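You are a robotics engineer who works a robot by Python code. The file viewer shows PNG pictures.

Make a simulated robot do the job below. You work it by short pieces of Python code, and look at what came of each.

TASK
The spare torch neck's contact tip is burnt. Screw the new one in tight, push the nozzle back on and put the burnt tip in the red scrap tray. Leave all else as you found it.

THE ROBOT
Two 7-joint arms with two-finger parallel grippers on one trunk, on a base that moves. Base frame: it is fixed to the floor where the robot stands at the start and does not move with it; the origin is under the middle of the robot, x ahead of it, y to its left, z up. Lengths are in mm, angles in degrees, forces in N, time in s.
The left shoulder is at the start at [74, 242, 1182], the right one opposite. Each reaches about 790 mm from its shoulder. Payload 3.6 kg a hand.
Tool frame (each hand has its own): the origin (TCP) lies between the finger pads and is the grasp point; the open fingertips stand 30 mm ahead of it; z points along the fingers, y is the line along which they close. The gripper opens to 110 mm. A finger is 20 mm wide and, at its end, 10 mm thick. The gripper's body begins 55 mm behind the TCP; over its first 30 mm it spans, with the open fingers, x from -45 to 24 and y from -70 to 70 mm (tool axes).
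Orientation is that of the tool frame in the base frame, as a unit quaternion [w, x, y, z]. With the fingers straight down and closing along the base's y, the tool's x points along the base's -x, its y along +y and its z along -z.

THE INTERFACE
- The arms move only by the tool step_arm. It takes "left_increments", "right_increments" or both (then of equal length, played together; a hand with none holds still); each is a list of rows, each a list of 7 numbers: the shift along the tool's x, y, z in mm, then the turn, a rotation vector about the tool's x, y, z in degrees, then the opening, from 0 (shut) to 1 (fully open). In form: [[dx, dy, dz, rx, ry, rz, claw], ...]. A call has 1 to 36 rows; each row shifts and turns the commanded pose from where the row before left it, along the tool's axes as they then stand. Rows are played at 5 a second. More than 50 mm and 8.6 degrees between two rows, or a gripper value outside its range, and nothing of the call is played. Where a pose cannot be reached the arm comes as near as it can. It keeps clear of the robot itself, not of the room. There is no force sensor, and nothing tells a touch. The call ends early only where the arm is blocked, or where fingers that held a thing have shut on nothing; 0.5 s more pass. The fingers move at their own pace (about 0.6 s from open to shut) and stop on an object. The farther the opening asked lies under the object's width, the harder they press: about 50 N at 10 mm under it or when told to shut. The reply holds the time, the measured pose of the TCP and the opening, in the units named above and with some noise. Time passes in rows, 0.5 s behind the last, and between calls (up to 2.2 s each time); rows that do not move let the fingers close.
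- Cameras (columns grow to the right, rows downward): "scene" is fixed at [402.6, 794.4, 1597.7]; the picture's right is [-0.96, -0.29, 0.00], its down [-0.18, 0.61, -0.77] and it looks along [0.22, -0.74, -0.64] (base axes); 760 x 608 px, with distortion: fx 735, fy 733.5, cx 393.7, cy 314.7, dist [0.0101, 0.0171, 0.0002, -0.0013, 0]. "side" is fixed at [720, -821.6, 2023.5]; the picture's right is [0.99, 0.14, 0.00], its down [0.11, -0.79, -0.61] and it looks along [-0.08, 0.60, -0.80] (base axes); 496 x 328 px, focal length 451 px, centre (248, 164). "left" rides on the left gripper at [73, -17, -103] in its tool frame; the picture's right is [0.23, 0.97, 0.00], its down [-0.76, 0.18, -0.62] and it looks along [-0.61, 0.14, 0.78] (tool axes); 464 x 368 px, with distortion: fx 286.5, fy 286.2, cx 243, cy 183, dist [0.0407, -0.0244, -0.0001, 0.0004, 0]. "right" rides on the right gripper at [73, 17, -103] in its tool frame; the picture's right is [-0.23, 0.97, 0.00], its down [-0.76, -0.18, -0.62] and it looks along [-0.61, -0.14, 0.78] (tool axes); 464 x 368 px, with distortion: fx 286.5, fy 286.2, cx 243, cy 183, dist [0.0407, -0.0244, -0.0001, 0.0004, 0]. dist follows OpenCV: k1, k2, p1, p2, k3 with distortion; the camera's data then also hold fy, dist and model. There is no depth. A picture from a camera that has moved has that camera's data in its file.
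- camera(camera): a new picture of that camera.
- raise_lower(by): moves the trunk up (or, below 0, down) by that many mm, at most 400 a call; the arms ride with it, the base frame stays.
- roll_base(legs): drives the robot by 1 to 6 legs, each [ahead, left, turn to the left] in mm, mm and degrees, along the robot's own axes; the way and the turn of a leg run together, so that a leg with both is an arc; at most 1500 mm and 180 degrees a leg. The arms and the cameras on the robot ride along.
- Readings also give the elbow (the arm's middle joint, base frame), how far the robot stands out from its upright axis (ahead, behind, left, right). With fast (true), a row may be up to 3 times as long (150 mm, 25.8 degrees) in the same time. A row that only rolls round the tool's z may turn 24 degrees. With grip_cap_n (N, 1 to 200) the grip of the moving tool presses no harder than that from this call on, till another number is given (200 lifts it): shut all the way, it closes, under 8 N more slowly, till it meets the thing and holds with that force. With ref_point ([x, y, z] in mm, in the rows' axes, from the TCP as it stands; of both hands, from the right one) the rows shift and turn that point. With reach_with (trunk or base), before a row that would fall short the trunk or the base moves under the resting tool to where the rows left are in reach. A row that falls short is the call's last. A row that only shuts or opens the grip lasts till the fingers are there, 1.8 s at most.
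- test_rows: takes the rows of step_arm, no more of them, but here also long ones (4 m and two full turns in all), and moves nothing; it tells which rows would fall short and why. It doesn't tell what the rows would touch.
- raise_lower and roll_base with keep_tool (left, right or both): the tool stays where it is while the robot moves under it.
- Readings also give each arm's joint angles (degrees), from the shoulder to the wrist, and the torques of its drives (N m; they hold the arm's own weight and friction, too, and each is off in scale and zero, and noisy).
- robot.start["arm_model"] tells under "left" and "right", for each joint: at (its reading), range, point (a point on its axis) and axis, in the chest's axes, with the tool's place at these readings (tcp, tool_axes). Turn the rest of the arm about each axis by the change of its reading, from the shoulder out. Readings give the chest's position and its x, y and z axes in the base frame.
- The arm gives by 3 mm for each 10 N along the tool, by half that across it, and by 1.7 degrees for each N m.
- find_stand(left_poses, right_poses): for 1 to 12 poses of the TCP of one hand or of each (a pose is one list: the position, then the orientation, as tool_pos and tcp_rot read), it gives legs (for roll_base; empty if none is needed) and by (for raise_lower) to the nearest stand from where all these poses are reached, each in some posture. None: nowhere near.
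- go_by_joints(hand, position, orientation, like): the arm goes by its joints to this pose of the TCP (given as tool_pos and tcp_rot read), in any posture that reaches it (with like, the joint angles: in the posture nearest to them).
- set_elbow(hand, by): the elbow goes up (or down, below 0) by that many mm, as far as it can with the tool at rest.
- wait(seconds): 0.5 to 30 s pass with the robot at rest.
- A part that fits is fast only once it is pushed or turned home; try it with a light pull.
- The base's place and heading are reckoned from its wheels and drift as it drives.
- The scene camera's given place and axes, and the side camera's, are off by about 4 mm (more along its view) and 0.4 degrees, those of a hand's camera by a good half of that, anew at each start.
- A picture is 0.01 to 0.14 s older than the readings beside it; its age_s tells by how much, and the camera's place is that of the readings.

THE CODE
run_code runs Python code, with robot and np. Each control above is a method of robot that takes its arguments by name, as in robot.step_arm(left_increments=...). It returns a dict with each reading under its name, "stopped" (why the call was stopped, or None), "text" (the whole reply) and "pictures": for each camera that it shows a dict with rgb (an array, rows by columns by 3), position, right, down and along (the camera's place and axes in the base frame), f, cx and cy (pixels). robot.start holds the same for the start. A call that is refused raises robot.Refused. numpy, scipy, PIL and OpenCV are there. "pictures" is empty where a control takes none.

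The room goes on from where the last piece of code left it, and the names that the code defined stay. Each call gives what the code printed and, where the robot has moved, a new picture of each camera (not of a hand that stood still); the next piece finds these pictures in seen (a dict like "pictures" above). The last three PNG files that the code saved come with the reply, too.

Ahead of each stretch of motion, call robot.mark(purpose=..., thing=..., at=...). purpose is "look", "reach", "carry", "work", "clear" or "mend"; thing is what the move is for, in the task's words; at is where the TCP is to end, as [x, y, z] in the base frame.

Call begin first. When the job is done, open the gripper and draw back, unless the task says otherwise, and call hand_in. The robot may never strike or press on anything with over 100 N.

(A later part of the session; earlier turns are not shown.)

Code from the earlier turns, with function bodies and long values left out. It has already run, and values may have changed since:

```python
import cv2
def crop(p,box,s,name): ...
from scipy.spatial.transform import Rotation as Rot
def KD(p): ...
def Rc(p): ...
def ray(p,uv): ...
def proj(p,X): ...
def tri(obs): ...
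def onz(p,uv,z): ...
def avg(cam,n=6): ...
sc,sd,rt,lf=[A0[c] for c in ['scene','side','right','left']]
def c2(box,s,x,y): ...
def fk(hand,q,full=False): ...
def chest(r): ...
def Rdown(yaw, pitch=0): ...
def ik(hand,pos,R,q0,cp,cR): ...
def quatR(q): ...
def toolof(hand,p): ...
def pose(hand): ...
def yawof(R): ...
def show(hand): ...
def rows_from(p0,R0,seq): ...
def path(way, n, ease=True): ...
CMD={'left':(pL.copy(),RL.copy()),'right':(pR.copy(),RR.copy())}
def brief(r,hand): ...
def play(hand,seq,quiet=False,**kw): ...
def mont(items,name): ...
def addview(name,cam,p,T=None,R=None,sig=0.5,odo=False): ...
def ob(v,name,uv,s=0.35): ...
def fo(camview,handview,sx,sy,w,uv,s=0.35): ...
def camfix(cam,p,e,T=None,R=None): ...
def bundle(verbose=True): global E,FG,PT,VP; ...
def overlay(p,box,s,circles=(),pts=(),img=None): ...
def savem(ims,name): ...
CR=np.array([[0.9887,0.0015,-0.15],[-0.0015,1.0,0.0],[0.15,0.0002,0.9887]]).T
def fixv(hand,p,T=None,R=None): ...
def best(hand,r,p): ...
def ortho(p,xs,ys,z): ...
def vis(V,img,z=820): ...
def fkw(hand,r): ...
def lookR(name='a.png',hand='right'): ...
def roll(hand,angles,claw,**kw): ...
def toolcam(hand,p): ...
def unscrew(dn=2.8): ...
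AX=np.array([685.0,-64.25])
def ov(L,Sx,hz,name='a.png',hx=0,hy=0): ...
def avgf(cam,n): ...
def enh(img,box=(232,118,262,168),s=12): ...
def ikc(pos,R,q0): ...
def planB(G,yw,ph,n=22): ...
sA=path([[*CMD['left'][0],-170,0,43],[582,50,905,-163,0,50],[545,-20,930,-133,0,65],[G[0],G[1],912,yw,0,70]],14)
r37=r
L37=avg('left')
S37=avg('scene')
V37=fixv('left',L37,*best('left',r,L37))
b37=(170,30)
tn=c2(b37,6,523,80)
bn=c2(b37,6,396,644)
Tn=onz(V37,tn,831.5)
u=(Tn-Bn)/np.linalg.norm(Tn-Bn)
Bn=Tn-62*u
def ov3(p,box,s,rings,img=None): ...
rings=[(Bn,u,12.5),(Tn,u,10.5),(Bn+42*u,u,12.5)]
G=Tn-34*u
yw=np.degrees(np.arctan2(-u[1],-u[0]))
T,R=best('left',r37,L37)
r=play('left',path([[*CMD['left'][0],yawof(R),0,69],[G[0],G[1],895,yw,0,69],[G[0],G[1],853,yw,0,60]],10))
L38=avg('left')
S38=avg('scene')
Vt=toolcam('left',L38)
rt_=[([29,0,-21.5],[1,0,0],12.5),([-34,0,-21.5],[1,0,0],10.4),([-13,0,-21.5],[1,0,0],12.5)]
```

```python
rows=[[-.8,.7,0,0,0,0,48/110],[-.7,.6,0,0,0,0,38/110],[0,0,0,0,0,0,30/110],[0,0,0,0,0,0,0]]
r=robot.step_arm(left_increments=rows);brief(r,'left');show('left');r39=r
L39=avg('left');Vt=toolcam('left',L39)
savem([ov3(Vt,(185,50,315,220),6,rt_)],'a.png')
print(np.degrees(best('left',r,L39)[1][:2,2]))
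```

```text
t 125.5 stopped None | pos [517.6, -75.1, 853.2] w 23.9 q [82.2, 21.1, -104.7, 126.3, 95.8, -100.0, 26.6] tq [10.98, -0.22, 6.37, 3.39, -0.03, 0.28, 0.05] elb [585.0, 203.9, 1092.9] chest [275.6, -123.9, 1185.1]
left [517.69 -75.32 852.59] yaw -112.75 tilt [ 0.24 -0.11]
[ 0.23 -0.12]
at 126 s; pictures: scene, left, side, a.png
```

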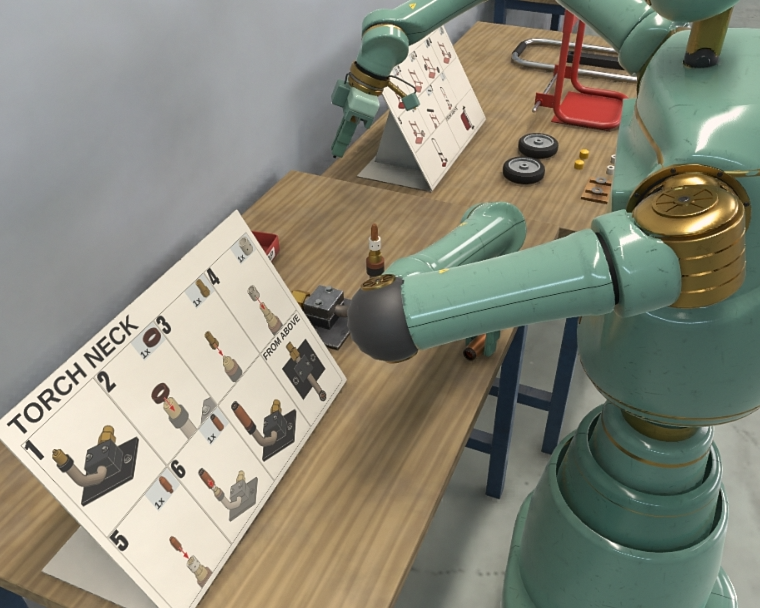

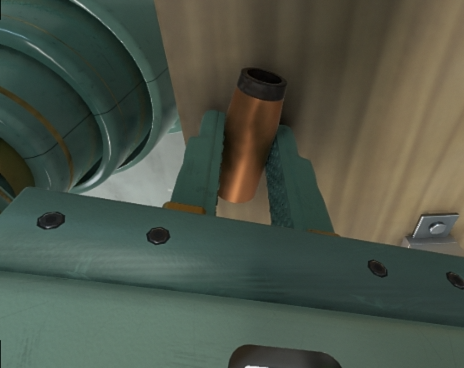

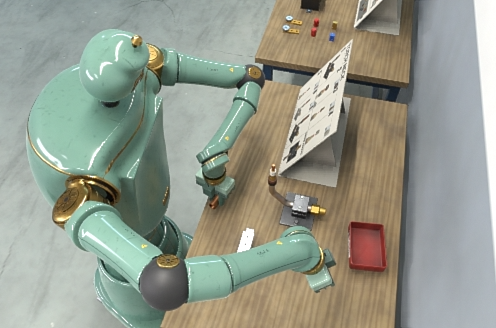

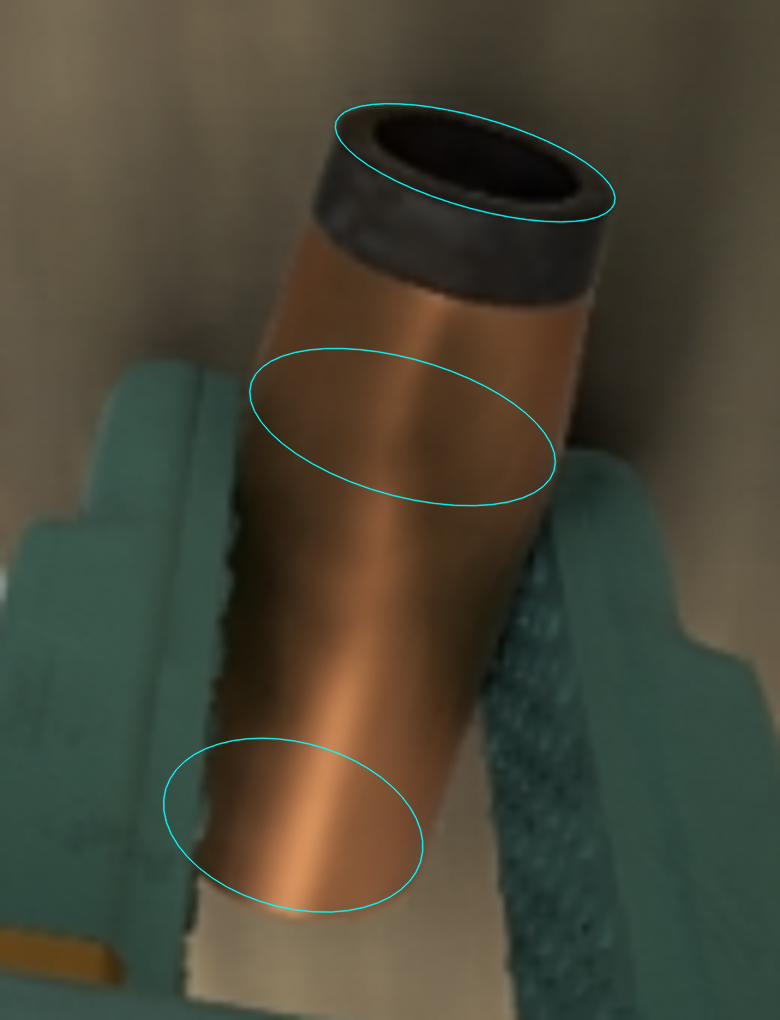

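```python
CMD['left']=(np.array([518.2,-75.3,853.0]),Rdown(yw))
sB,Pq,RL_=planB(CMD['left'][0],yw,48,30)
ptsT=np.array([[-29,0,21.5],[34,0,21.5],[0,22,30],[0,-22,30]]+[[x,y,z] for x in(-45,24) for y in(-70,0,70) for z in(-55,-85)]+[[73,-17,-103]])
def clr(p,R):
    X=p+ptsT@R.T; return np.hypot(np.linalg.norm(X[:,:2]-AX,axis=1),np.maximum(X[:,2]-1028,0)).min()
print([round(clr(p,R)) for p,R,c in sB])
rows=rows_from(*CMD['left'],sB+[(Pq-[0,0,d],RL_,0) for d in (40,90)])
t=robot.test_rows(left_increments=rows)['text'];print(t,np.linalg.norm(np.array(rows)[:,3:6],axis=1).max())
if 'every row' in t:
    robot.mark(purpose='mend',thing='nozzle',at=[float(x) for x in Pq])
    r=play('left',sB);r40=r;print(Pq,fkw('left',r)[0]);print(r['text'])
    L40=avg('left');S40=avg('scene');D40=avg('side')
    T,R=best('left',r,L40);V40=fixv('left',L40,T,R);print(T,R)
    def rings(T,R): return [(T+R@[-29.3,0,21.5],R[:,0],12.5),(T+R@[34,0,21.5],R[:,0],10.4),([685.2,-64.25,1028],[0,0,1],3),([685.2,-64.25,1004.4],[0,0,1],8.8),([685.2,-64.25,967.5],[0,0,1],13.2)]
    savem([ov3(V40,(170,50,320,240),4.5,rings(T,R)),ov3(VP['sc'],(345,160,405,285),7,rings(T,R),img=S40['rgb']),ov3(VP['sd'],(255,130,290,195),12,rings(T,R),img=D40['rgb'])],'a.png')
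```

```text
[94, 94, 93, 92, 90, 87, 84, 80, 77, 77, 79, 83, 81, 72, 63, 57, 57, 58, 58, 61, 63, 63, 59, 53, 48, 45, 43, 41, 28, 21]
every row is in reach 7.167325237541826
t 131.9 stopped None | pos [670.9, -50.4, 1076.9] w 23.9 q [25.7, 38.6, -32.0, 138.0, 38.6, -37.9, -151.8] tq [8.63, 2.88, 4.2, 5.15, -0.2, 1.0, 0.08] elb [394.2, 299.7, 948.7] chest [275.7, -123.9, 1184.9]
left [ 670.45  -50.81 1076.41] yaw 131.97 tilt [ 38.32 -42.6 ]
[ 670.95  -48.64 1078.  ] [ 669.81  -50.52 1077.92]
time_s: 131.9
left_tool_pos: [670.9, -50.4, 1076.9]
left_tcp_rot: [0.288, 0.647, -0.288, 0.644]
left_width: 23.9
left_joint angles: [25.7, 38.6, -32.0, 138.0, 38.6, -37.9, -151.8]
left_joint torques: [8.63, 2.88, 4.2, 5.15, -0.2, 1.0, 0.08]
left_elbow: [394.2, 299.7, 948.7]
right_tool_pos: [837.2, -354.7, 1007.9]
right_tcp_rot: [0.207, -0.2, 0.957, 0.043]
right_width: 8.3
right_joint angles: [125.8, 36.8, -132.8, 89.0, -88.3, 50.5, -172.7]
right_joint torques: [16.04, -2.13, 6.38, -2.9, -0.1, -0.31, -0.1]
right_elbow: [540.2, -535.3, 1282.4]
left joints allow a turn about the tool's z of: [150.0, -210.0]
trunk travel left (down, up): [-298.0, 465.0]
robot x, y, heading: [220.2, -123.1, -0.1]
stands out: [639.0, 302.0, 500.0, 491.0]
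chest position: [275.7, -123.9, 1184.9]
chest axes: [[0.9887, 0.0015, -0.1497], [-0.0015, 1.0, 0.0001], [0.1497, 0.0001, 0.9887]]
[ 670.68  -50.61 1076.66] [[ 0.   -0.74  0.67]
 [-0.   -0.67 -0.74]
 [ 1.    0.   -0.  ]]
at 132 s; pictures: scene, left, side, a.png
```

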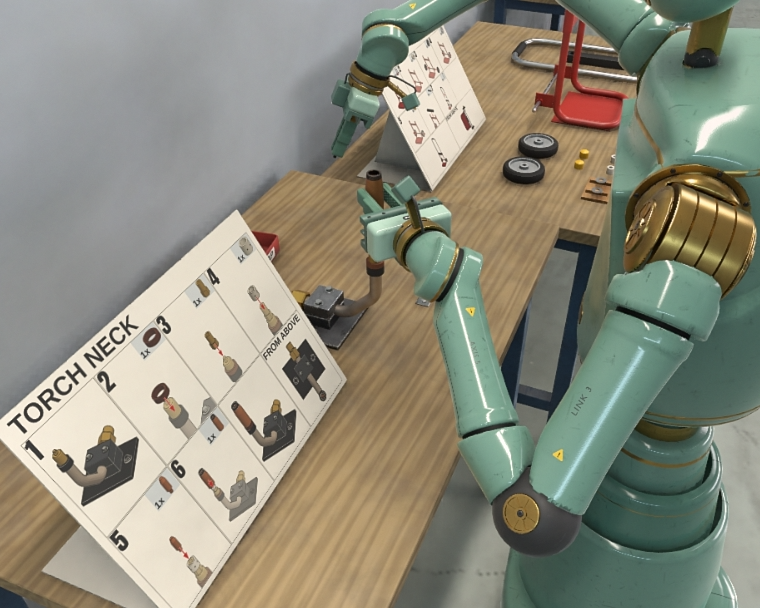

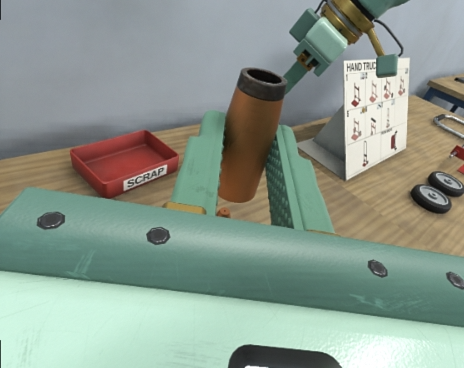

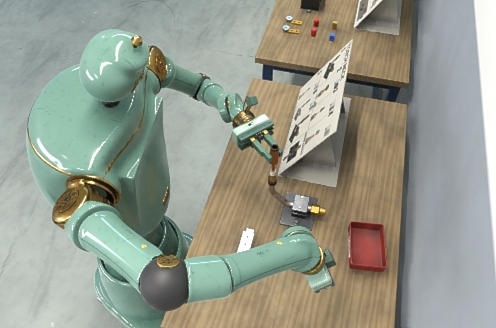

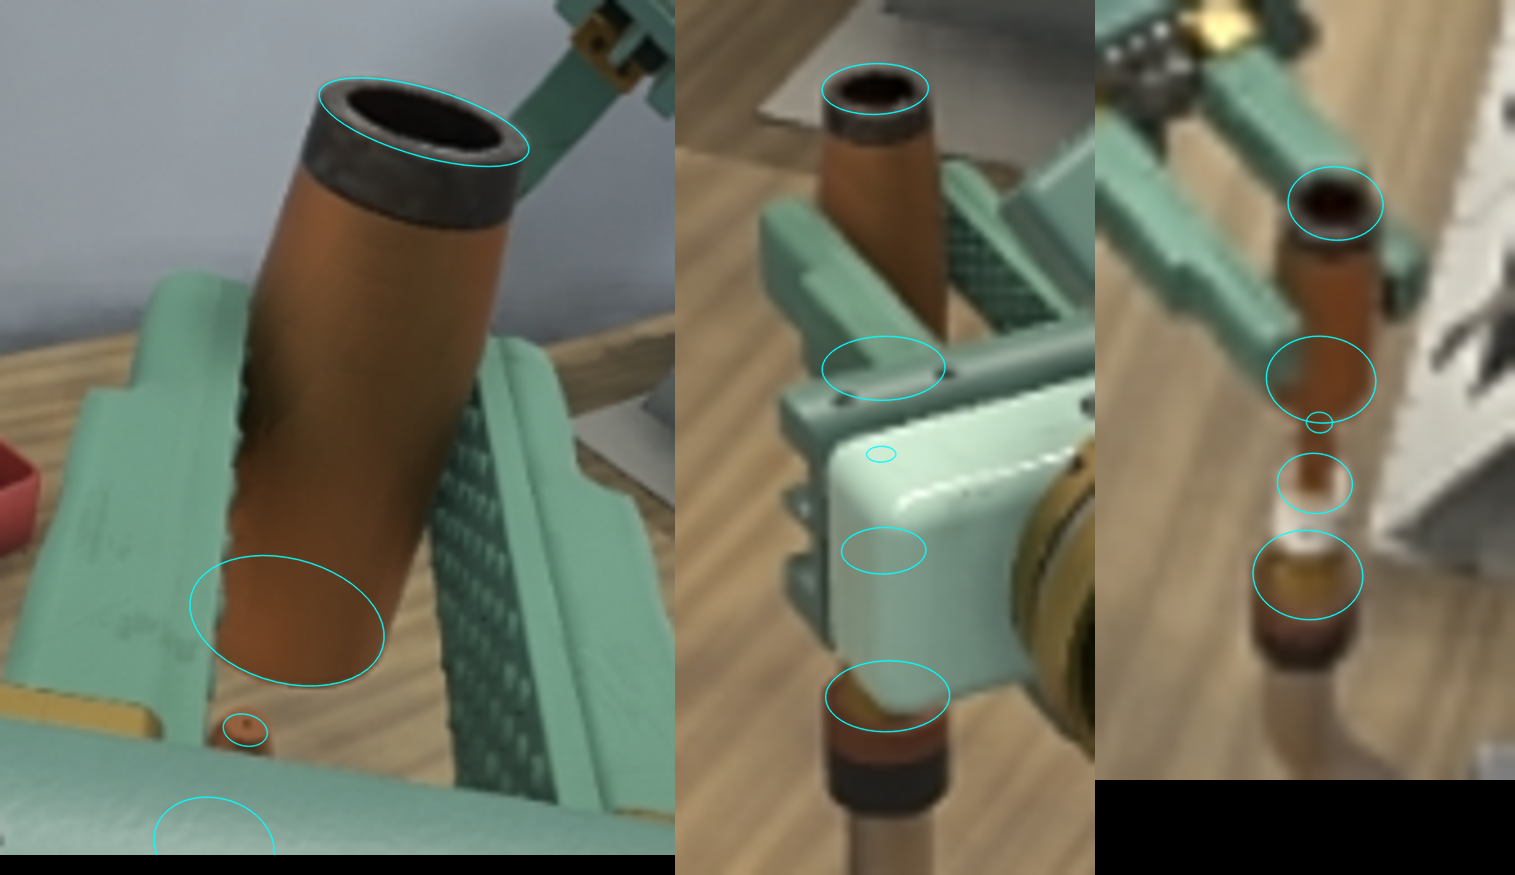

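```python
robot.mark(purpose='carry',thing='nozzle',at=[670.8,-48.3,1039])
rows=[[-3,-.5,-.3,0,0,0,0],[-6,-.5,-.3,0,0,0,0],[-7,-.2,-.2,0,0,0,0],[-7,0,0,0,0,0,0],[-7,0,0,0,0,0,0],[-5,0,0,0,0,0,0],[-3,0,0,0,0,0,0]]
r=robot.step_arm(left_increments=rows);brief(r,'left')
def lookN(r,name='a.png'):
    L=avg('left');Sx=avg('scene');Dx=avg('side');T,R=best('left',r,L);V=fixv('left',L,T,R)
    print('TCP',T,'fk',fkw('left',r)[0],'nozzle base',T+R@[-29.3,0,21.5],'axis tilt',np.degrees(R[:2,0]))
    rs=rings(T,R)+[([685.2,-64.25,988.4],[0,0,1],8.8)]
    savem([ov3(V,(190,150,290,240),7,rs),ov3(VP['sc'],(345,175,405,300),7,rs[1:2],img=Sx['rgb']),ov3(VP['sd'],(255,140,290,200),12,[],img=Dx['rgb'])],name)
    return L,Sx,Dx
L41,S41,D41=lookN(r)
```

```text
t 133.6 stopped None | pos [672.6, -46.9, 1039.9] w 23.9 q [24.0, 42.8, -37.5, 134.5, 27.2, -27.5, -148.2] tq [7.48, 3.02, 5.39, 5.89, -0.32, 1.02, 0.05] elb [381.1, 317.6, 955.8] chest [277.0, -123.7, 1184.0]
TCP [ 672.12  -47.72 1039.26] fk [ 671.73  -47.58 1039.83] nozzle base [ 686.35  -63.62 1009.84] axis tilt [ 0.3  -0.16]
at 134 s; pictures: scene, left, side, a.png
```

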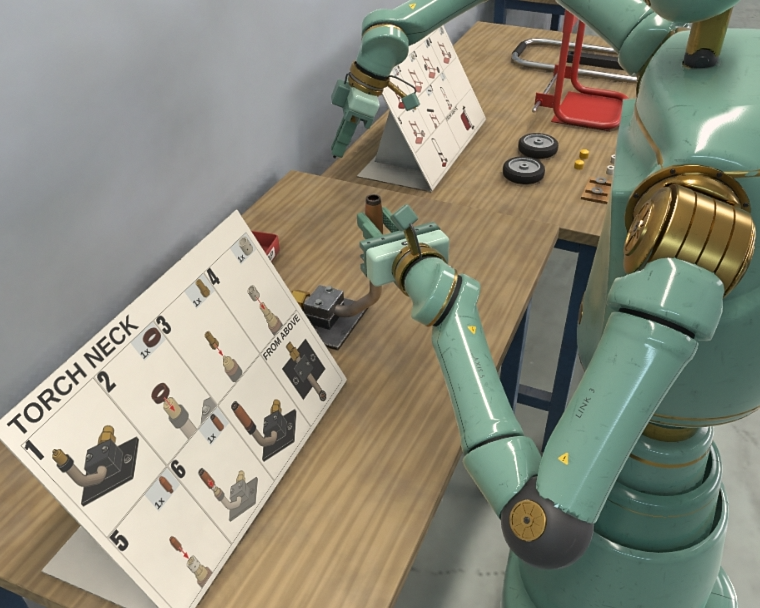

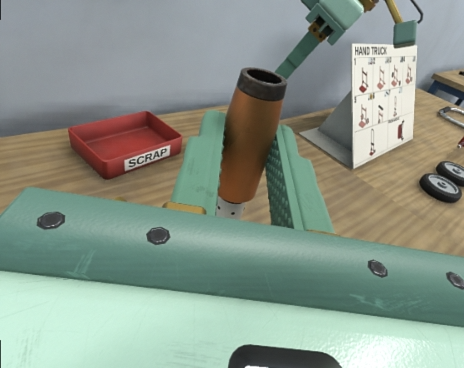

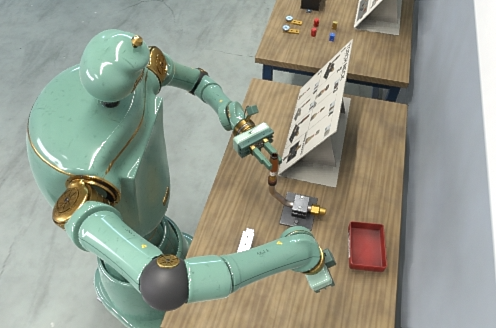

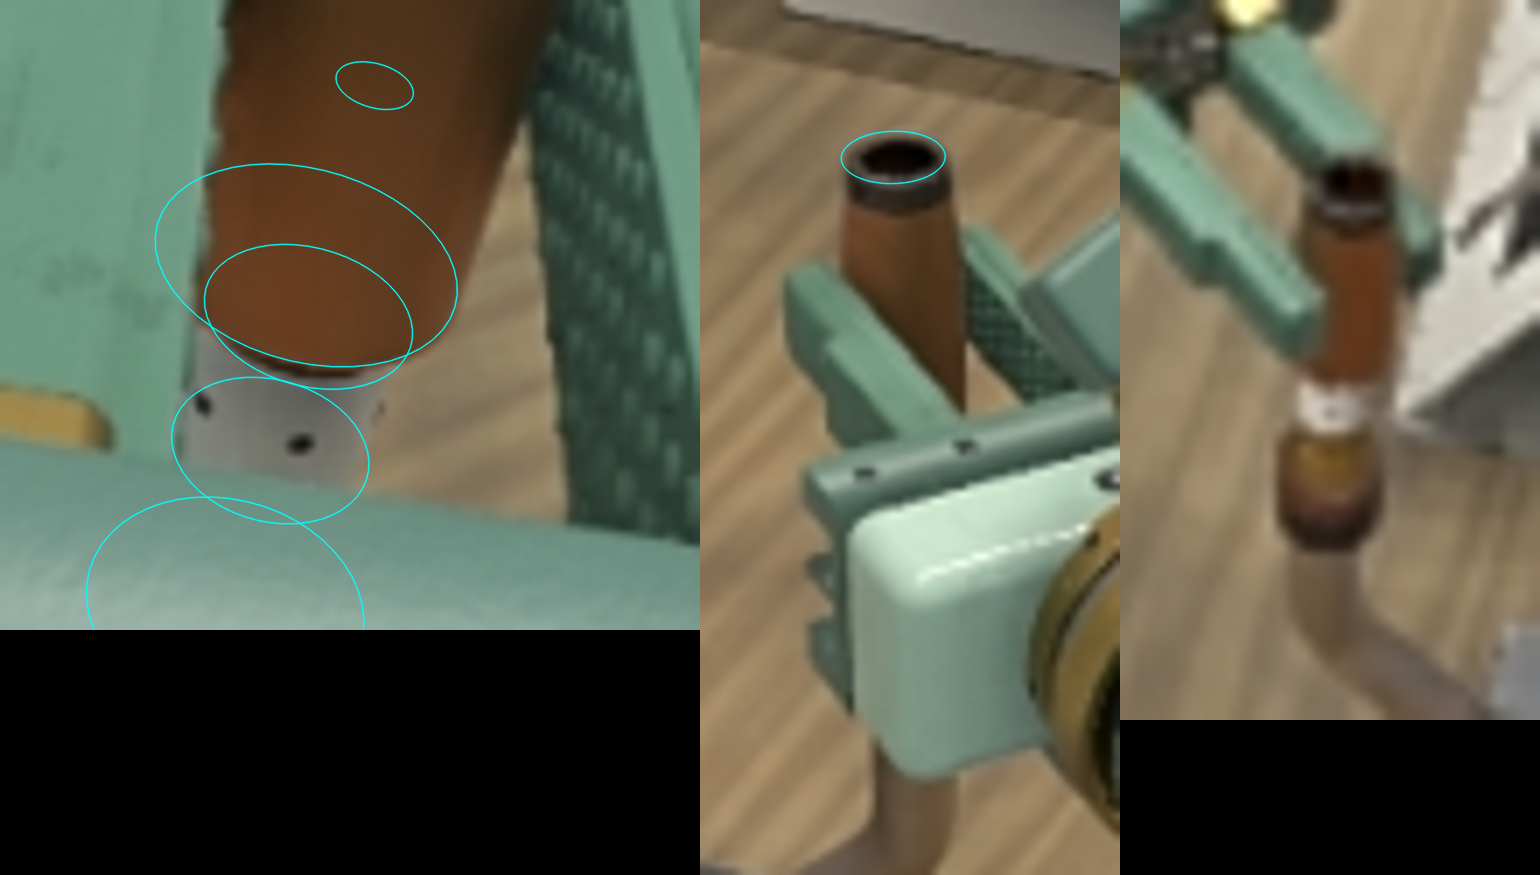

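```python
robot.mark(purpose='work',thing='nozzle',at=[670.8,-48.3,1013])
rows=[[-1.5,.7,-.4,0,0,0,0]]+[[-d,0,0,0,0,0,0] for d in (2.5,3,4,4,4,4,3)]
r=robot.step_arm(left_increments=rows);brief(r,'left')
L42,S42,D42=lookN(r)
```

```text
t 135.6 stopped None | pos [670.9, -48.8, 1013.4] w 23.9 q [22.0, 43.2, -39.8, 131.6, 20.4, -21.9, -147.4] tq [6.92, 2.72, 5.17, 5.92, -0.28, 1.09, 0.03] elb [370.9, 318.7, 956.4] chest [277.2, -123.7, 1183.8]
TCP [ 671.57  -49.29 1013.4 ] fk [ 671.48  -48.08 1013.71] nozzle base [686.01 -65.1  984.04] axis tilt [-0.05 -0.27]
at 136 s; pictures: scene, left, side, a.png
```

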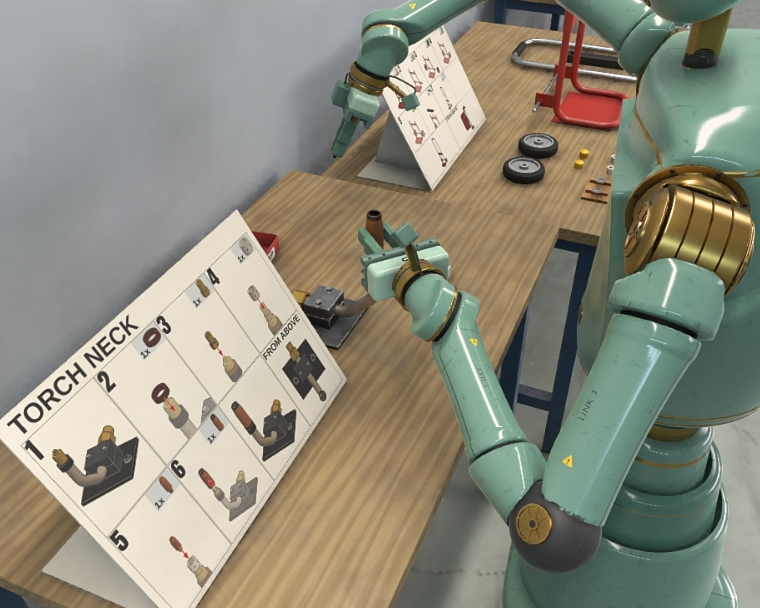

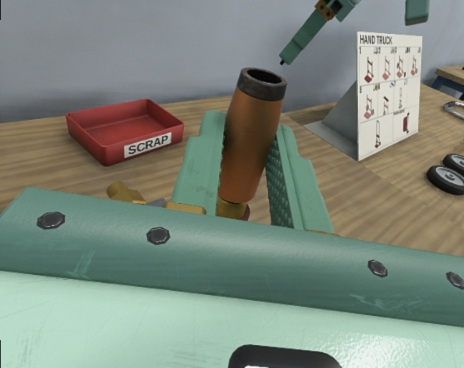

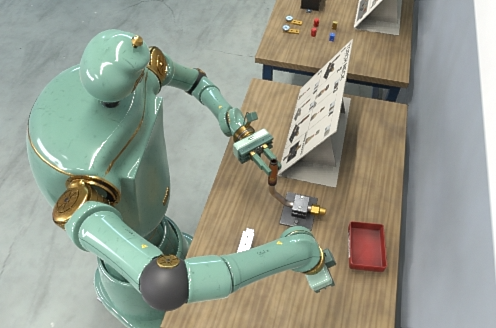

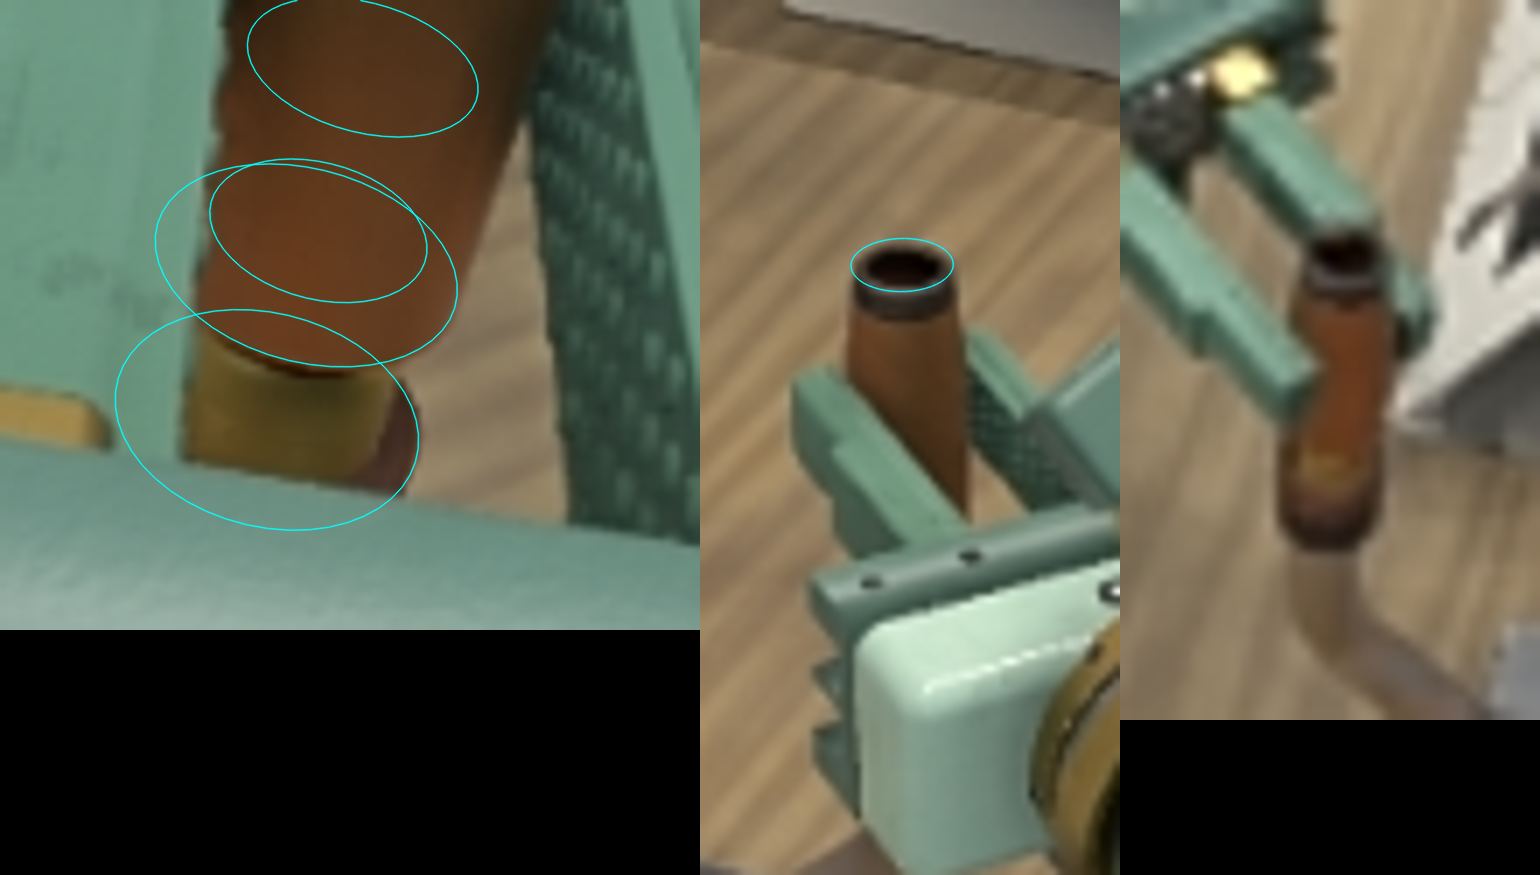

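```python
robot.mark(purpose='work',thing='nozzle',at=[670.8,-48.3,996.5])
rows=[[-1.5,0,-.4,0,0,0,0]]+[[-d,0,0,0,0,0,0] for d in (2,2.5,2.5,2.5,2.5,2.5,2,2)]
r=robot.step_arm(left_increments=rows);brief(r,'left')
L43,S43,D43=lookN(r)
mont([(sc,(358,210,390,240),18),(S43,(358,210,390,240),18)],'b.png')
```

```text
t 137.9 stopped None | pos [670.5, -47.4, 1001.4] w 24.0 q [19.7, 42.4, -39.7, 129.6, 17.2, -17.5, -149.0] tq [1.15, 5.38, -0.79, 0.39, 0.5, -0.93, 0.19] elb [364.3, 317.3, 946.5] chest [277.0, -123.5, 1183.6]
TCP [ 670.73  -47.92 1000.78] fk [ 670.61  -47.77 1000.88] nozzle base [685.59 -64.09 971.83] axis tilt [-0.9   0.41]
at 138 s; pictures: scene, left, side, a.png, b.png
```

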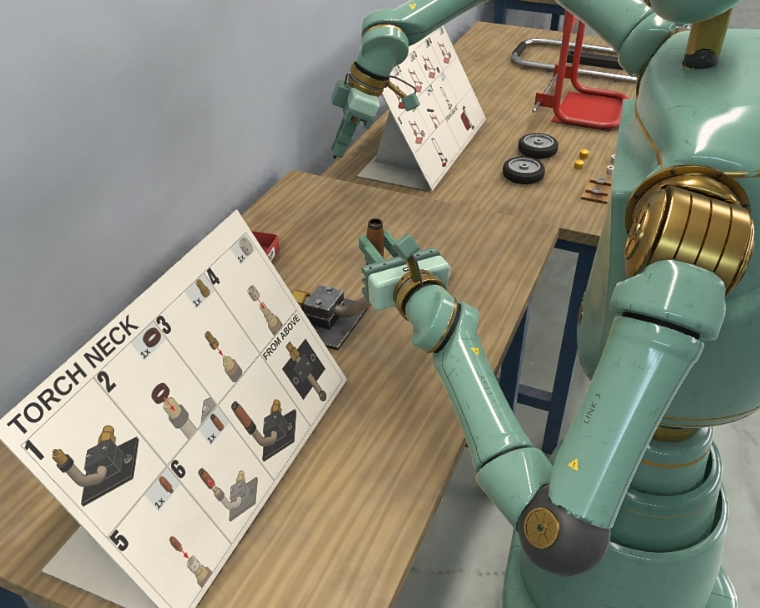

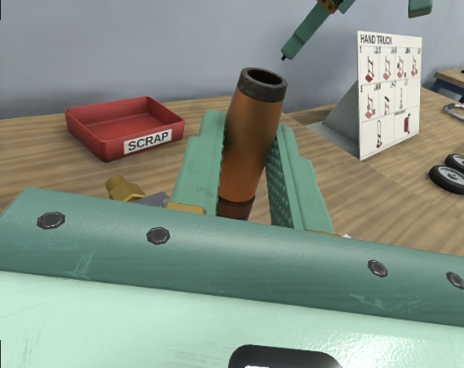

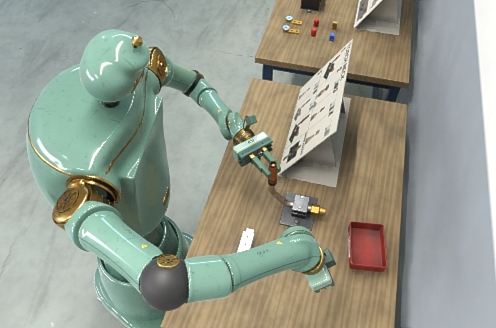

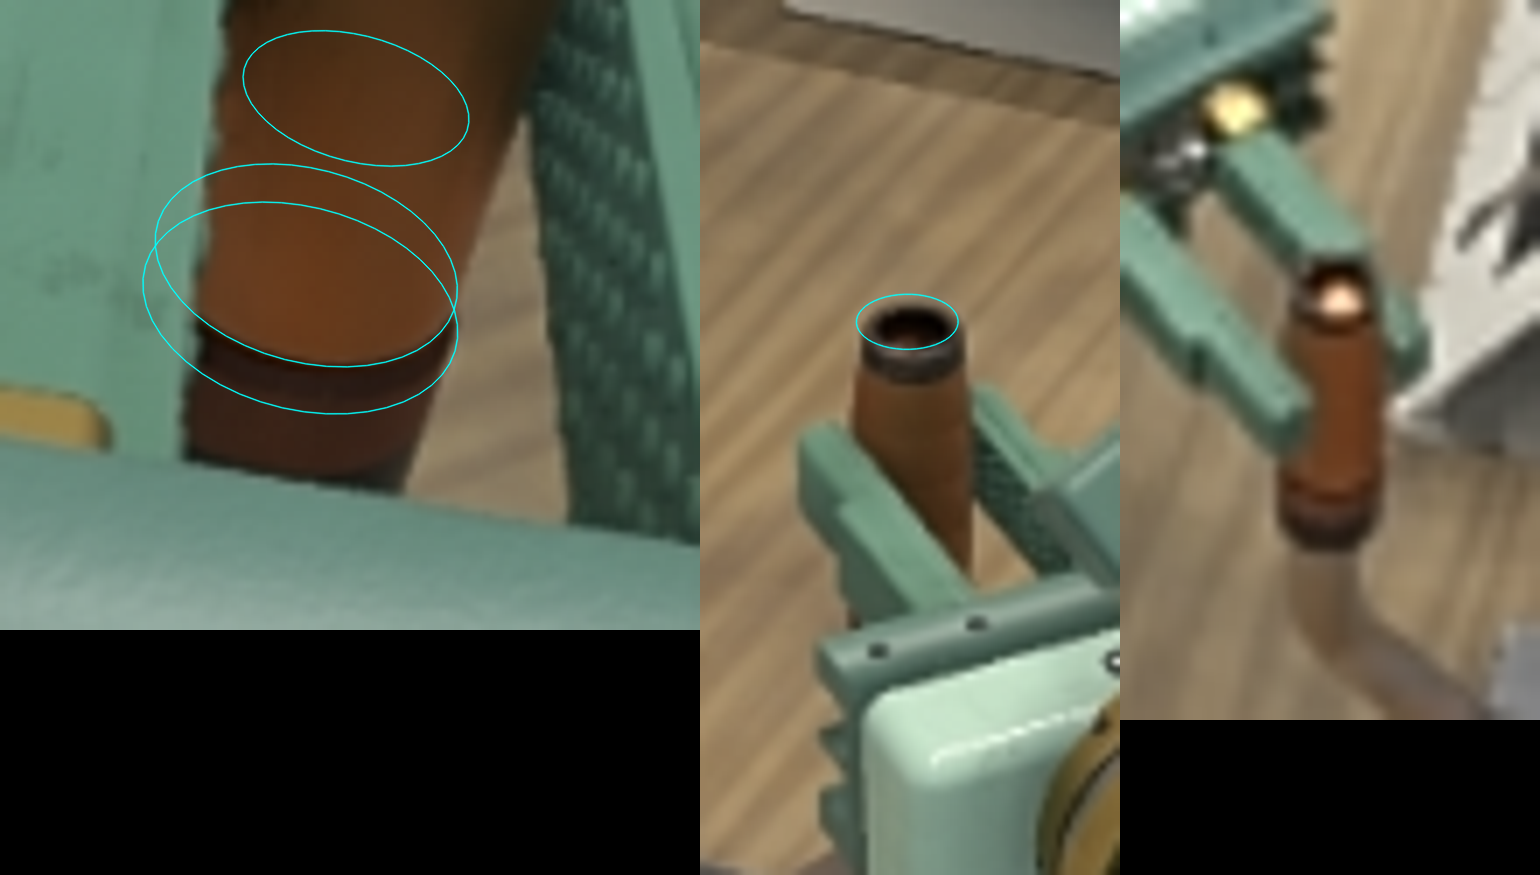

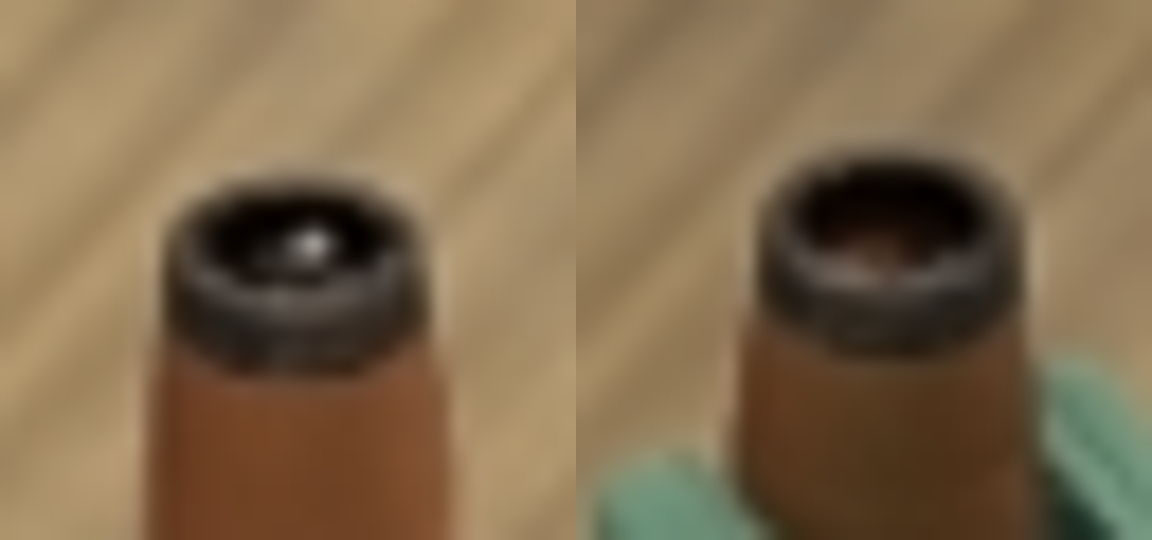

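```python
def wrench(r,tq0,pt=(0,0,21.5)):
    q=np.array(r['left_joint angles']);T,R=fk('left',q);p0=T+R@pt;J=np.zeros((6,7))
    for i in range(7):
        qq=q.copy();qq[i]+=.01;T2,R2=fk('left',qq)
        J[:3,i]=CR@(T2+R2@pt-p0)/1000/np.radians(.01);J[3:,i]=CR@Rot.from_matrix(R2@R.T).as_rotvec()/np.radians(.01)
    d=np.array(r['left_joint torques'])-tq0;w=1/np.array([1,1,1,1,.25,.25,.08])
    A=np.vstack([J.T*w[:,None],np.diag([0,0,0,2,2,2])])
    return np.linalg.lstsq(A,np.r_[d*w,np.zeros(6)],rcond=None)[0]
TQ0=np.array([6.92,2.72,5.17,5.92,-.28,1.09,.03])
W=wrench(r,TQ0);T,R=best('left',r,L43);print('base',W,'tool',R.T@W[:3],R.T@W[3:])
print('up in tool',np.degrees(R.T@[0,0,1]))
```

```text
base [ -0.98  -2.28 -15.67  -0.11   0.12  -0.18] tool [-15.67   2.36   0.78] [-0.18  0.   -0.16]
up in tool [57.29 -0.39  0.91]
at 138 s; pictures: none, as the robot has not moved
```

```python
rows=[[-1.5,0,0,0,-.32,-.11,0]]*4
r=robot.step_arm(left_increments=rows,ref_point=[-29,0,21.5]);brief(r,'left')
L44,S44,D44=lookN(r);T,R=best('left',r,L44);W=wrench(r,TQ0);print('tool',R.T@W[:3],R.T@W[3:],'up in tool',np.degrees(R.T@[0,0,1]))
mont([(sc,(358,210,390,240),15),(S43,(358,210,390,240),15),(S44,(358,210,390,240),15)],'b.png')
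```

```text
t 138.9 stopped None | pos [672.7, -48.5, 995.3] w 23.9 q [20.4, 42.8, -40.5, 129.0, 17.8, -17.5, -148.5] tq [-1.24, 6.38, -1.22, -1.34, 0.3, -2.06, 0.1] elb [364.5, 317.0, 948.3] chest [275.3, -124.0, 1184.1]
TCP [671.74 -48.03 996.25] fk [670.58 -48.44 997.41] nozzle base [686.08 -64.2  967.04] axis tilt [0.02 0.33]
tool [-20.3    0.86  -1.1 ] [ 0.04 -0.05 -0.06] up in tool [57.29  0.23  0.23]
at 139 s; pictures: scene, left, side, a.png, b.png
```

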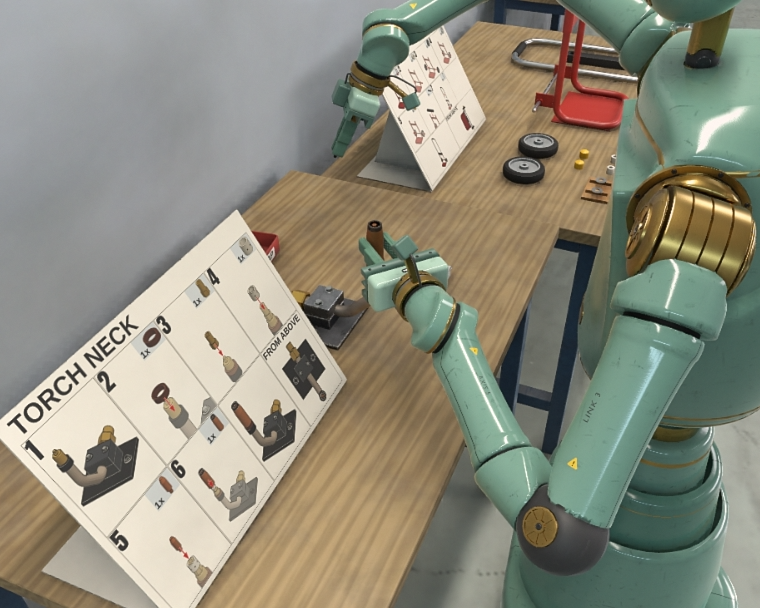

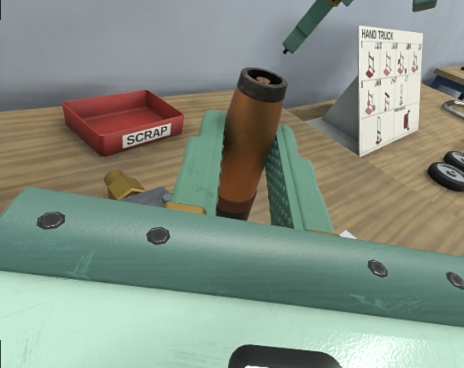

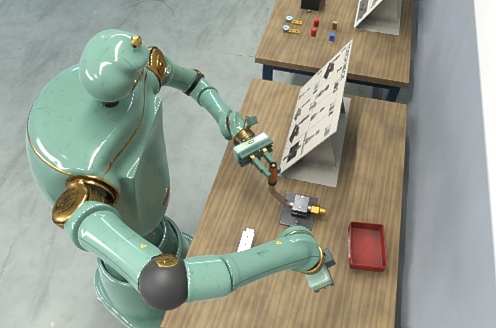

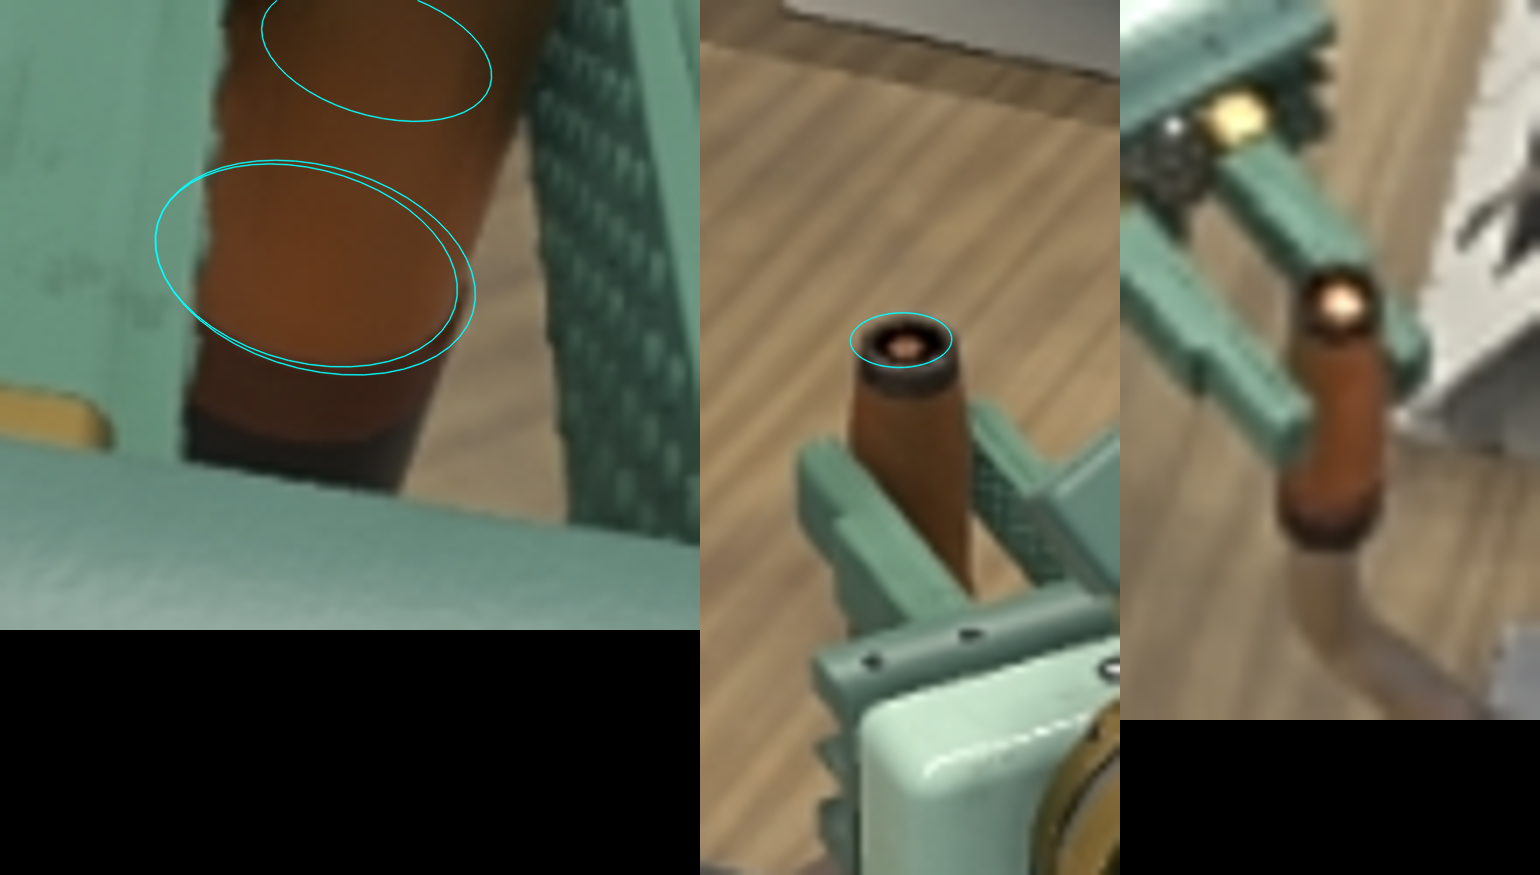

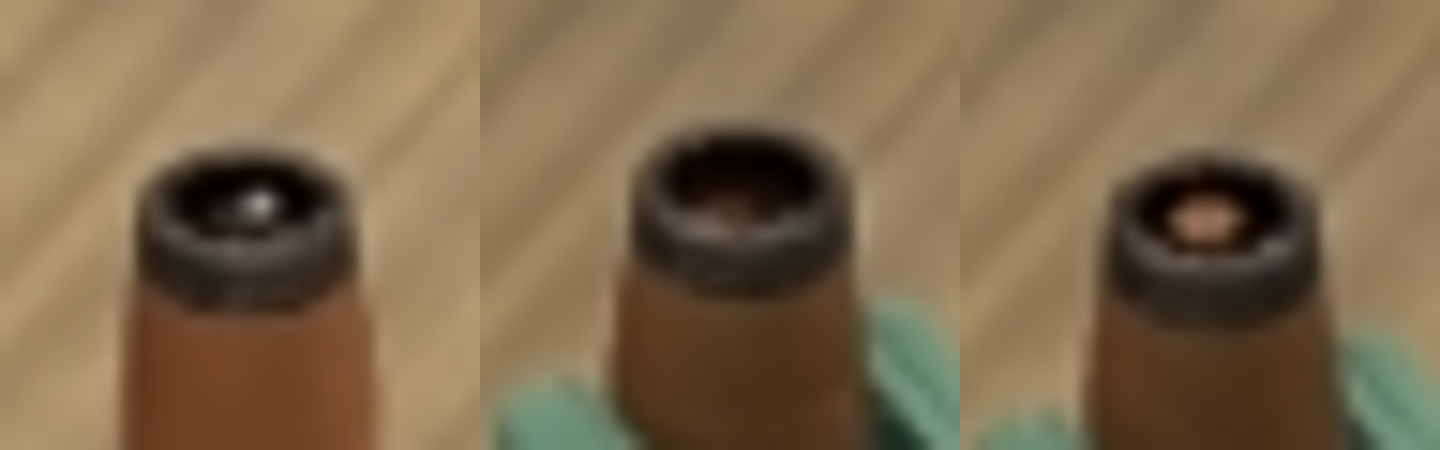

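```python
robot.mark(purpose='work',thing='nozzle',at=[671,-48.3,997.5])
rows=[[2.5,0,0,0,.26,.09,0]]*5
r=robot.step_arm(left_increments=rows,ref_point=[-29,0,21.5]);brief(r,'left')
L45,S45,D45=lookN(r);T,R=best('left',r,L45);W=wrench(r,TQ0);print('tool',R.T@W[:3],R.T@W[3:],'up in tool',np.degrees(R.T@[0,0,1]))
mont([(sc,(358,210,390,240),15),(S44,(358,210,390,240),15),(S45,(358,210,390,240),15)],'b.png')
```

```text
t 140.4 stopped None | pos [672.8, -48.8, 995.7] w 23.9 q [20.7, 43.1, -40.6, 129.8, 17.9, -19.1, -147.8] tq [10.22, 1.55, 7.26, 9.02, -0.54, 2.38, 0.09] elb [367.5, 318.0, 951.8] chest [276.7, -123.9, 1183.9]
TCP [671.91 -48.45 996.34] fk [670.44 -48.24 998.19] nozzle base [686.13 -64.15 966.81] axis tilt [ 0.34 -0.53]
tool [ 8.17 -0.08 -0.8 ] [ 0.01  0.01 -0.05] up in tool [57.29 -0.1  -0.62]
at 140 s; pictures: scene, left, side, a.png, b.png
```

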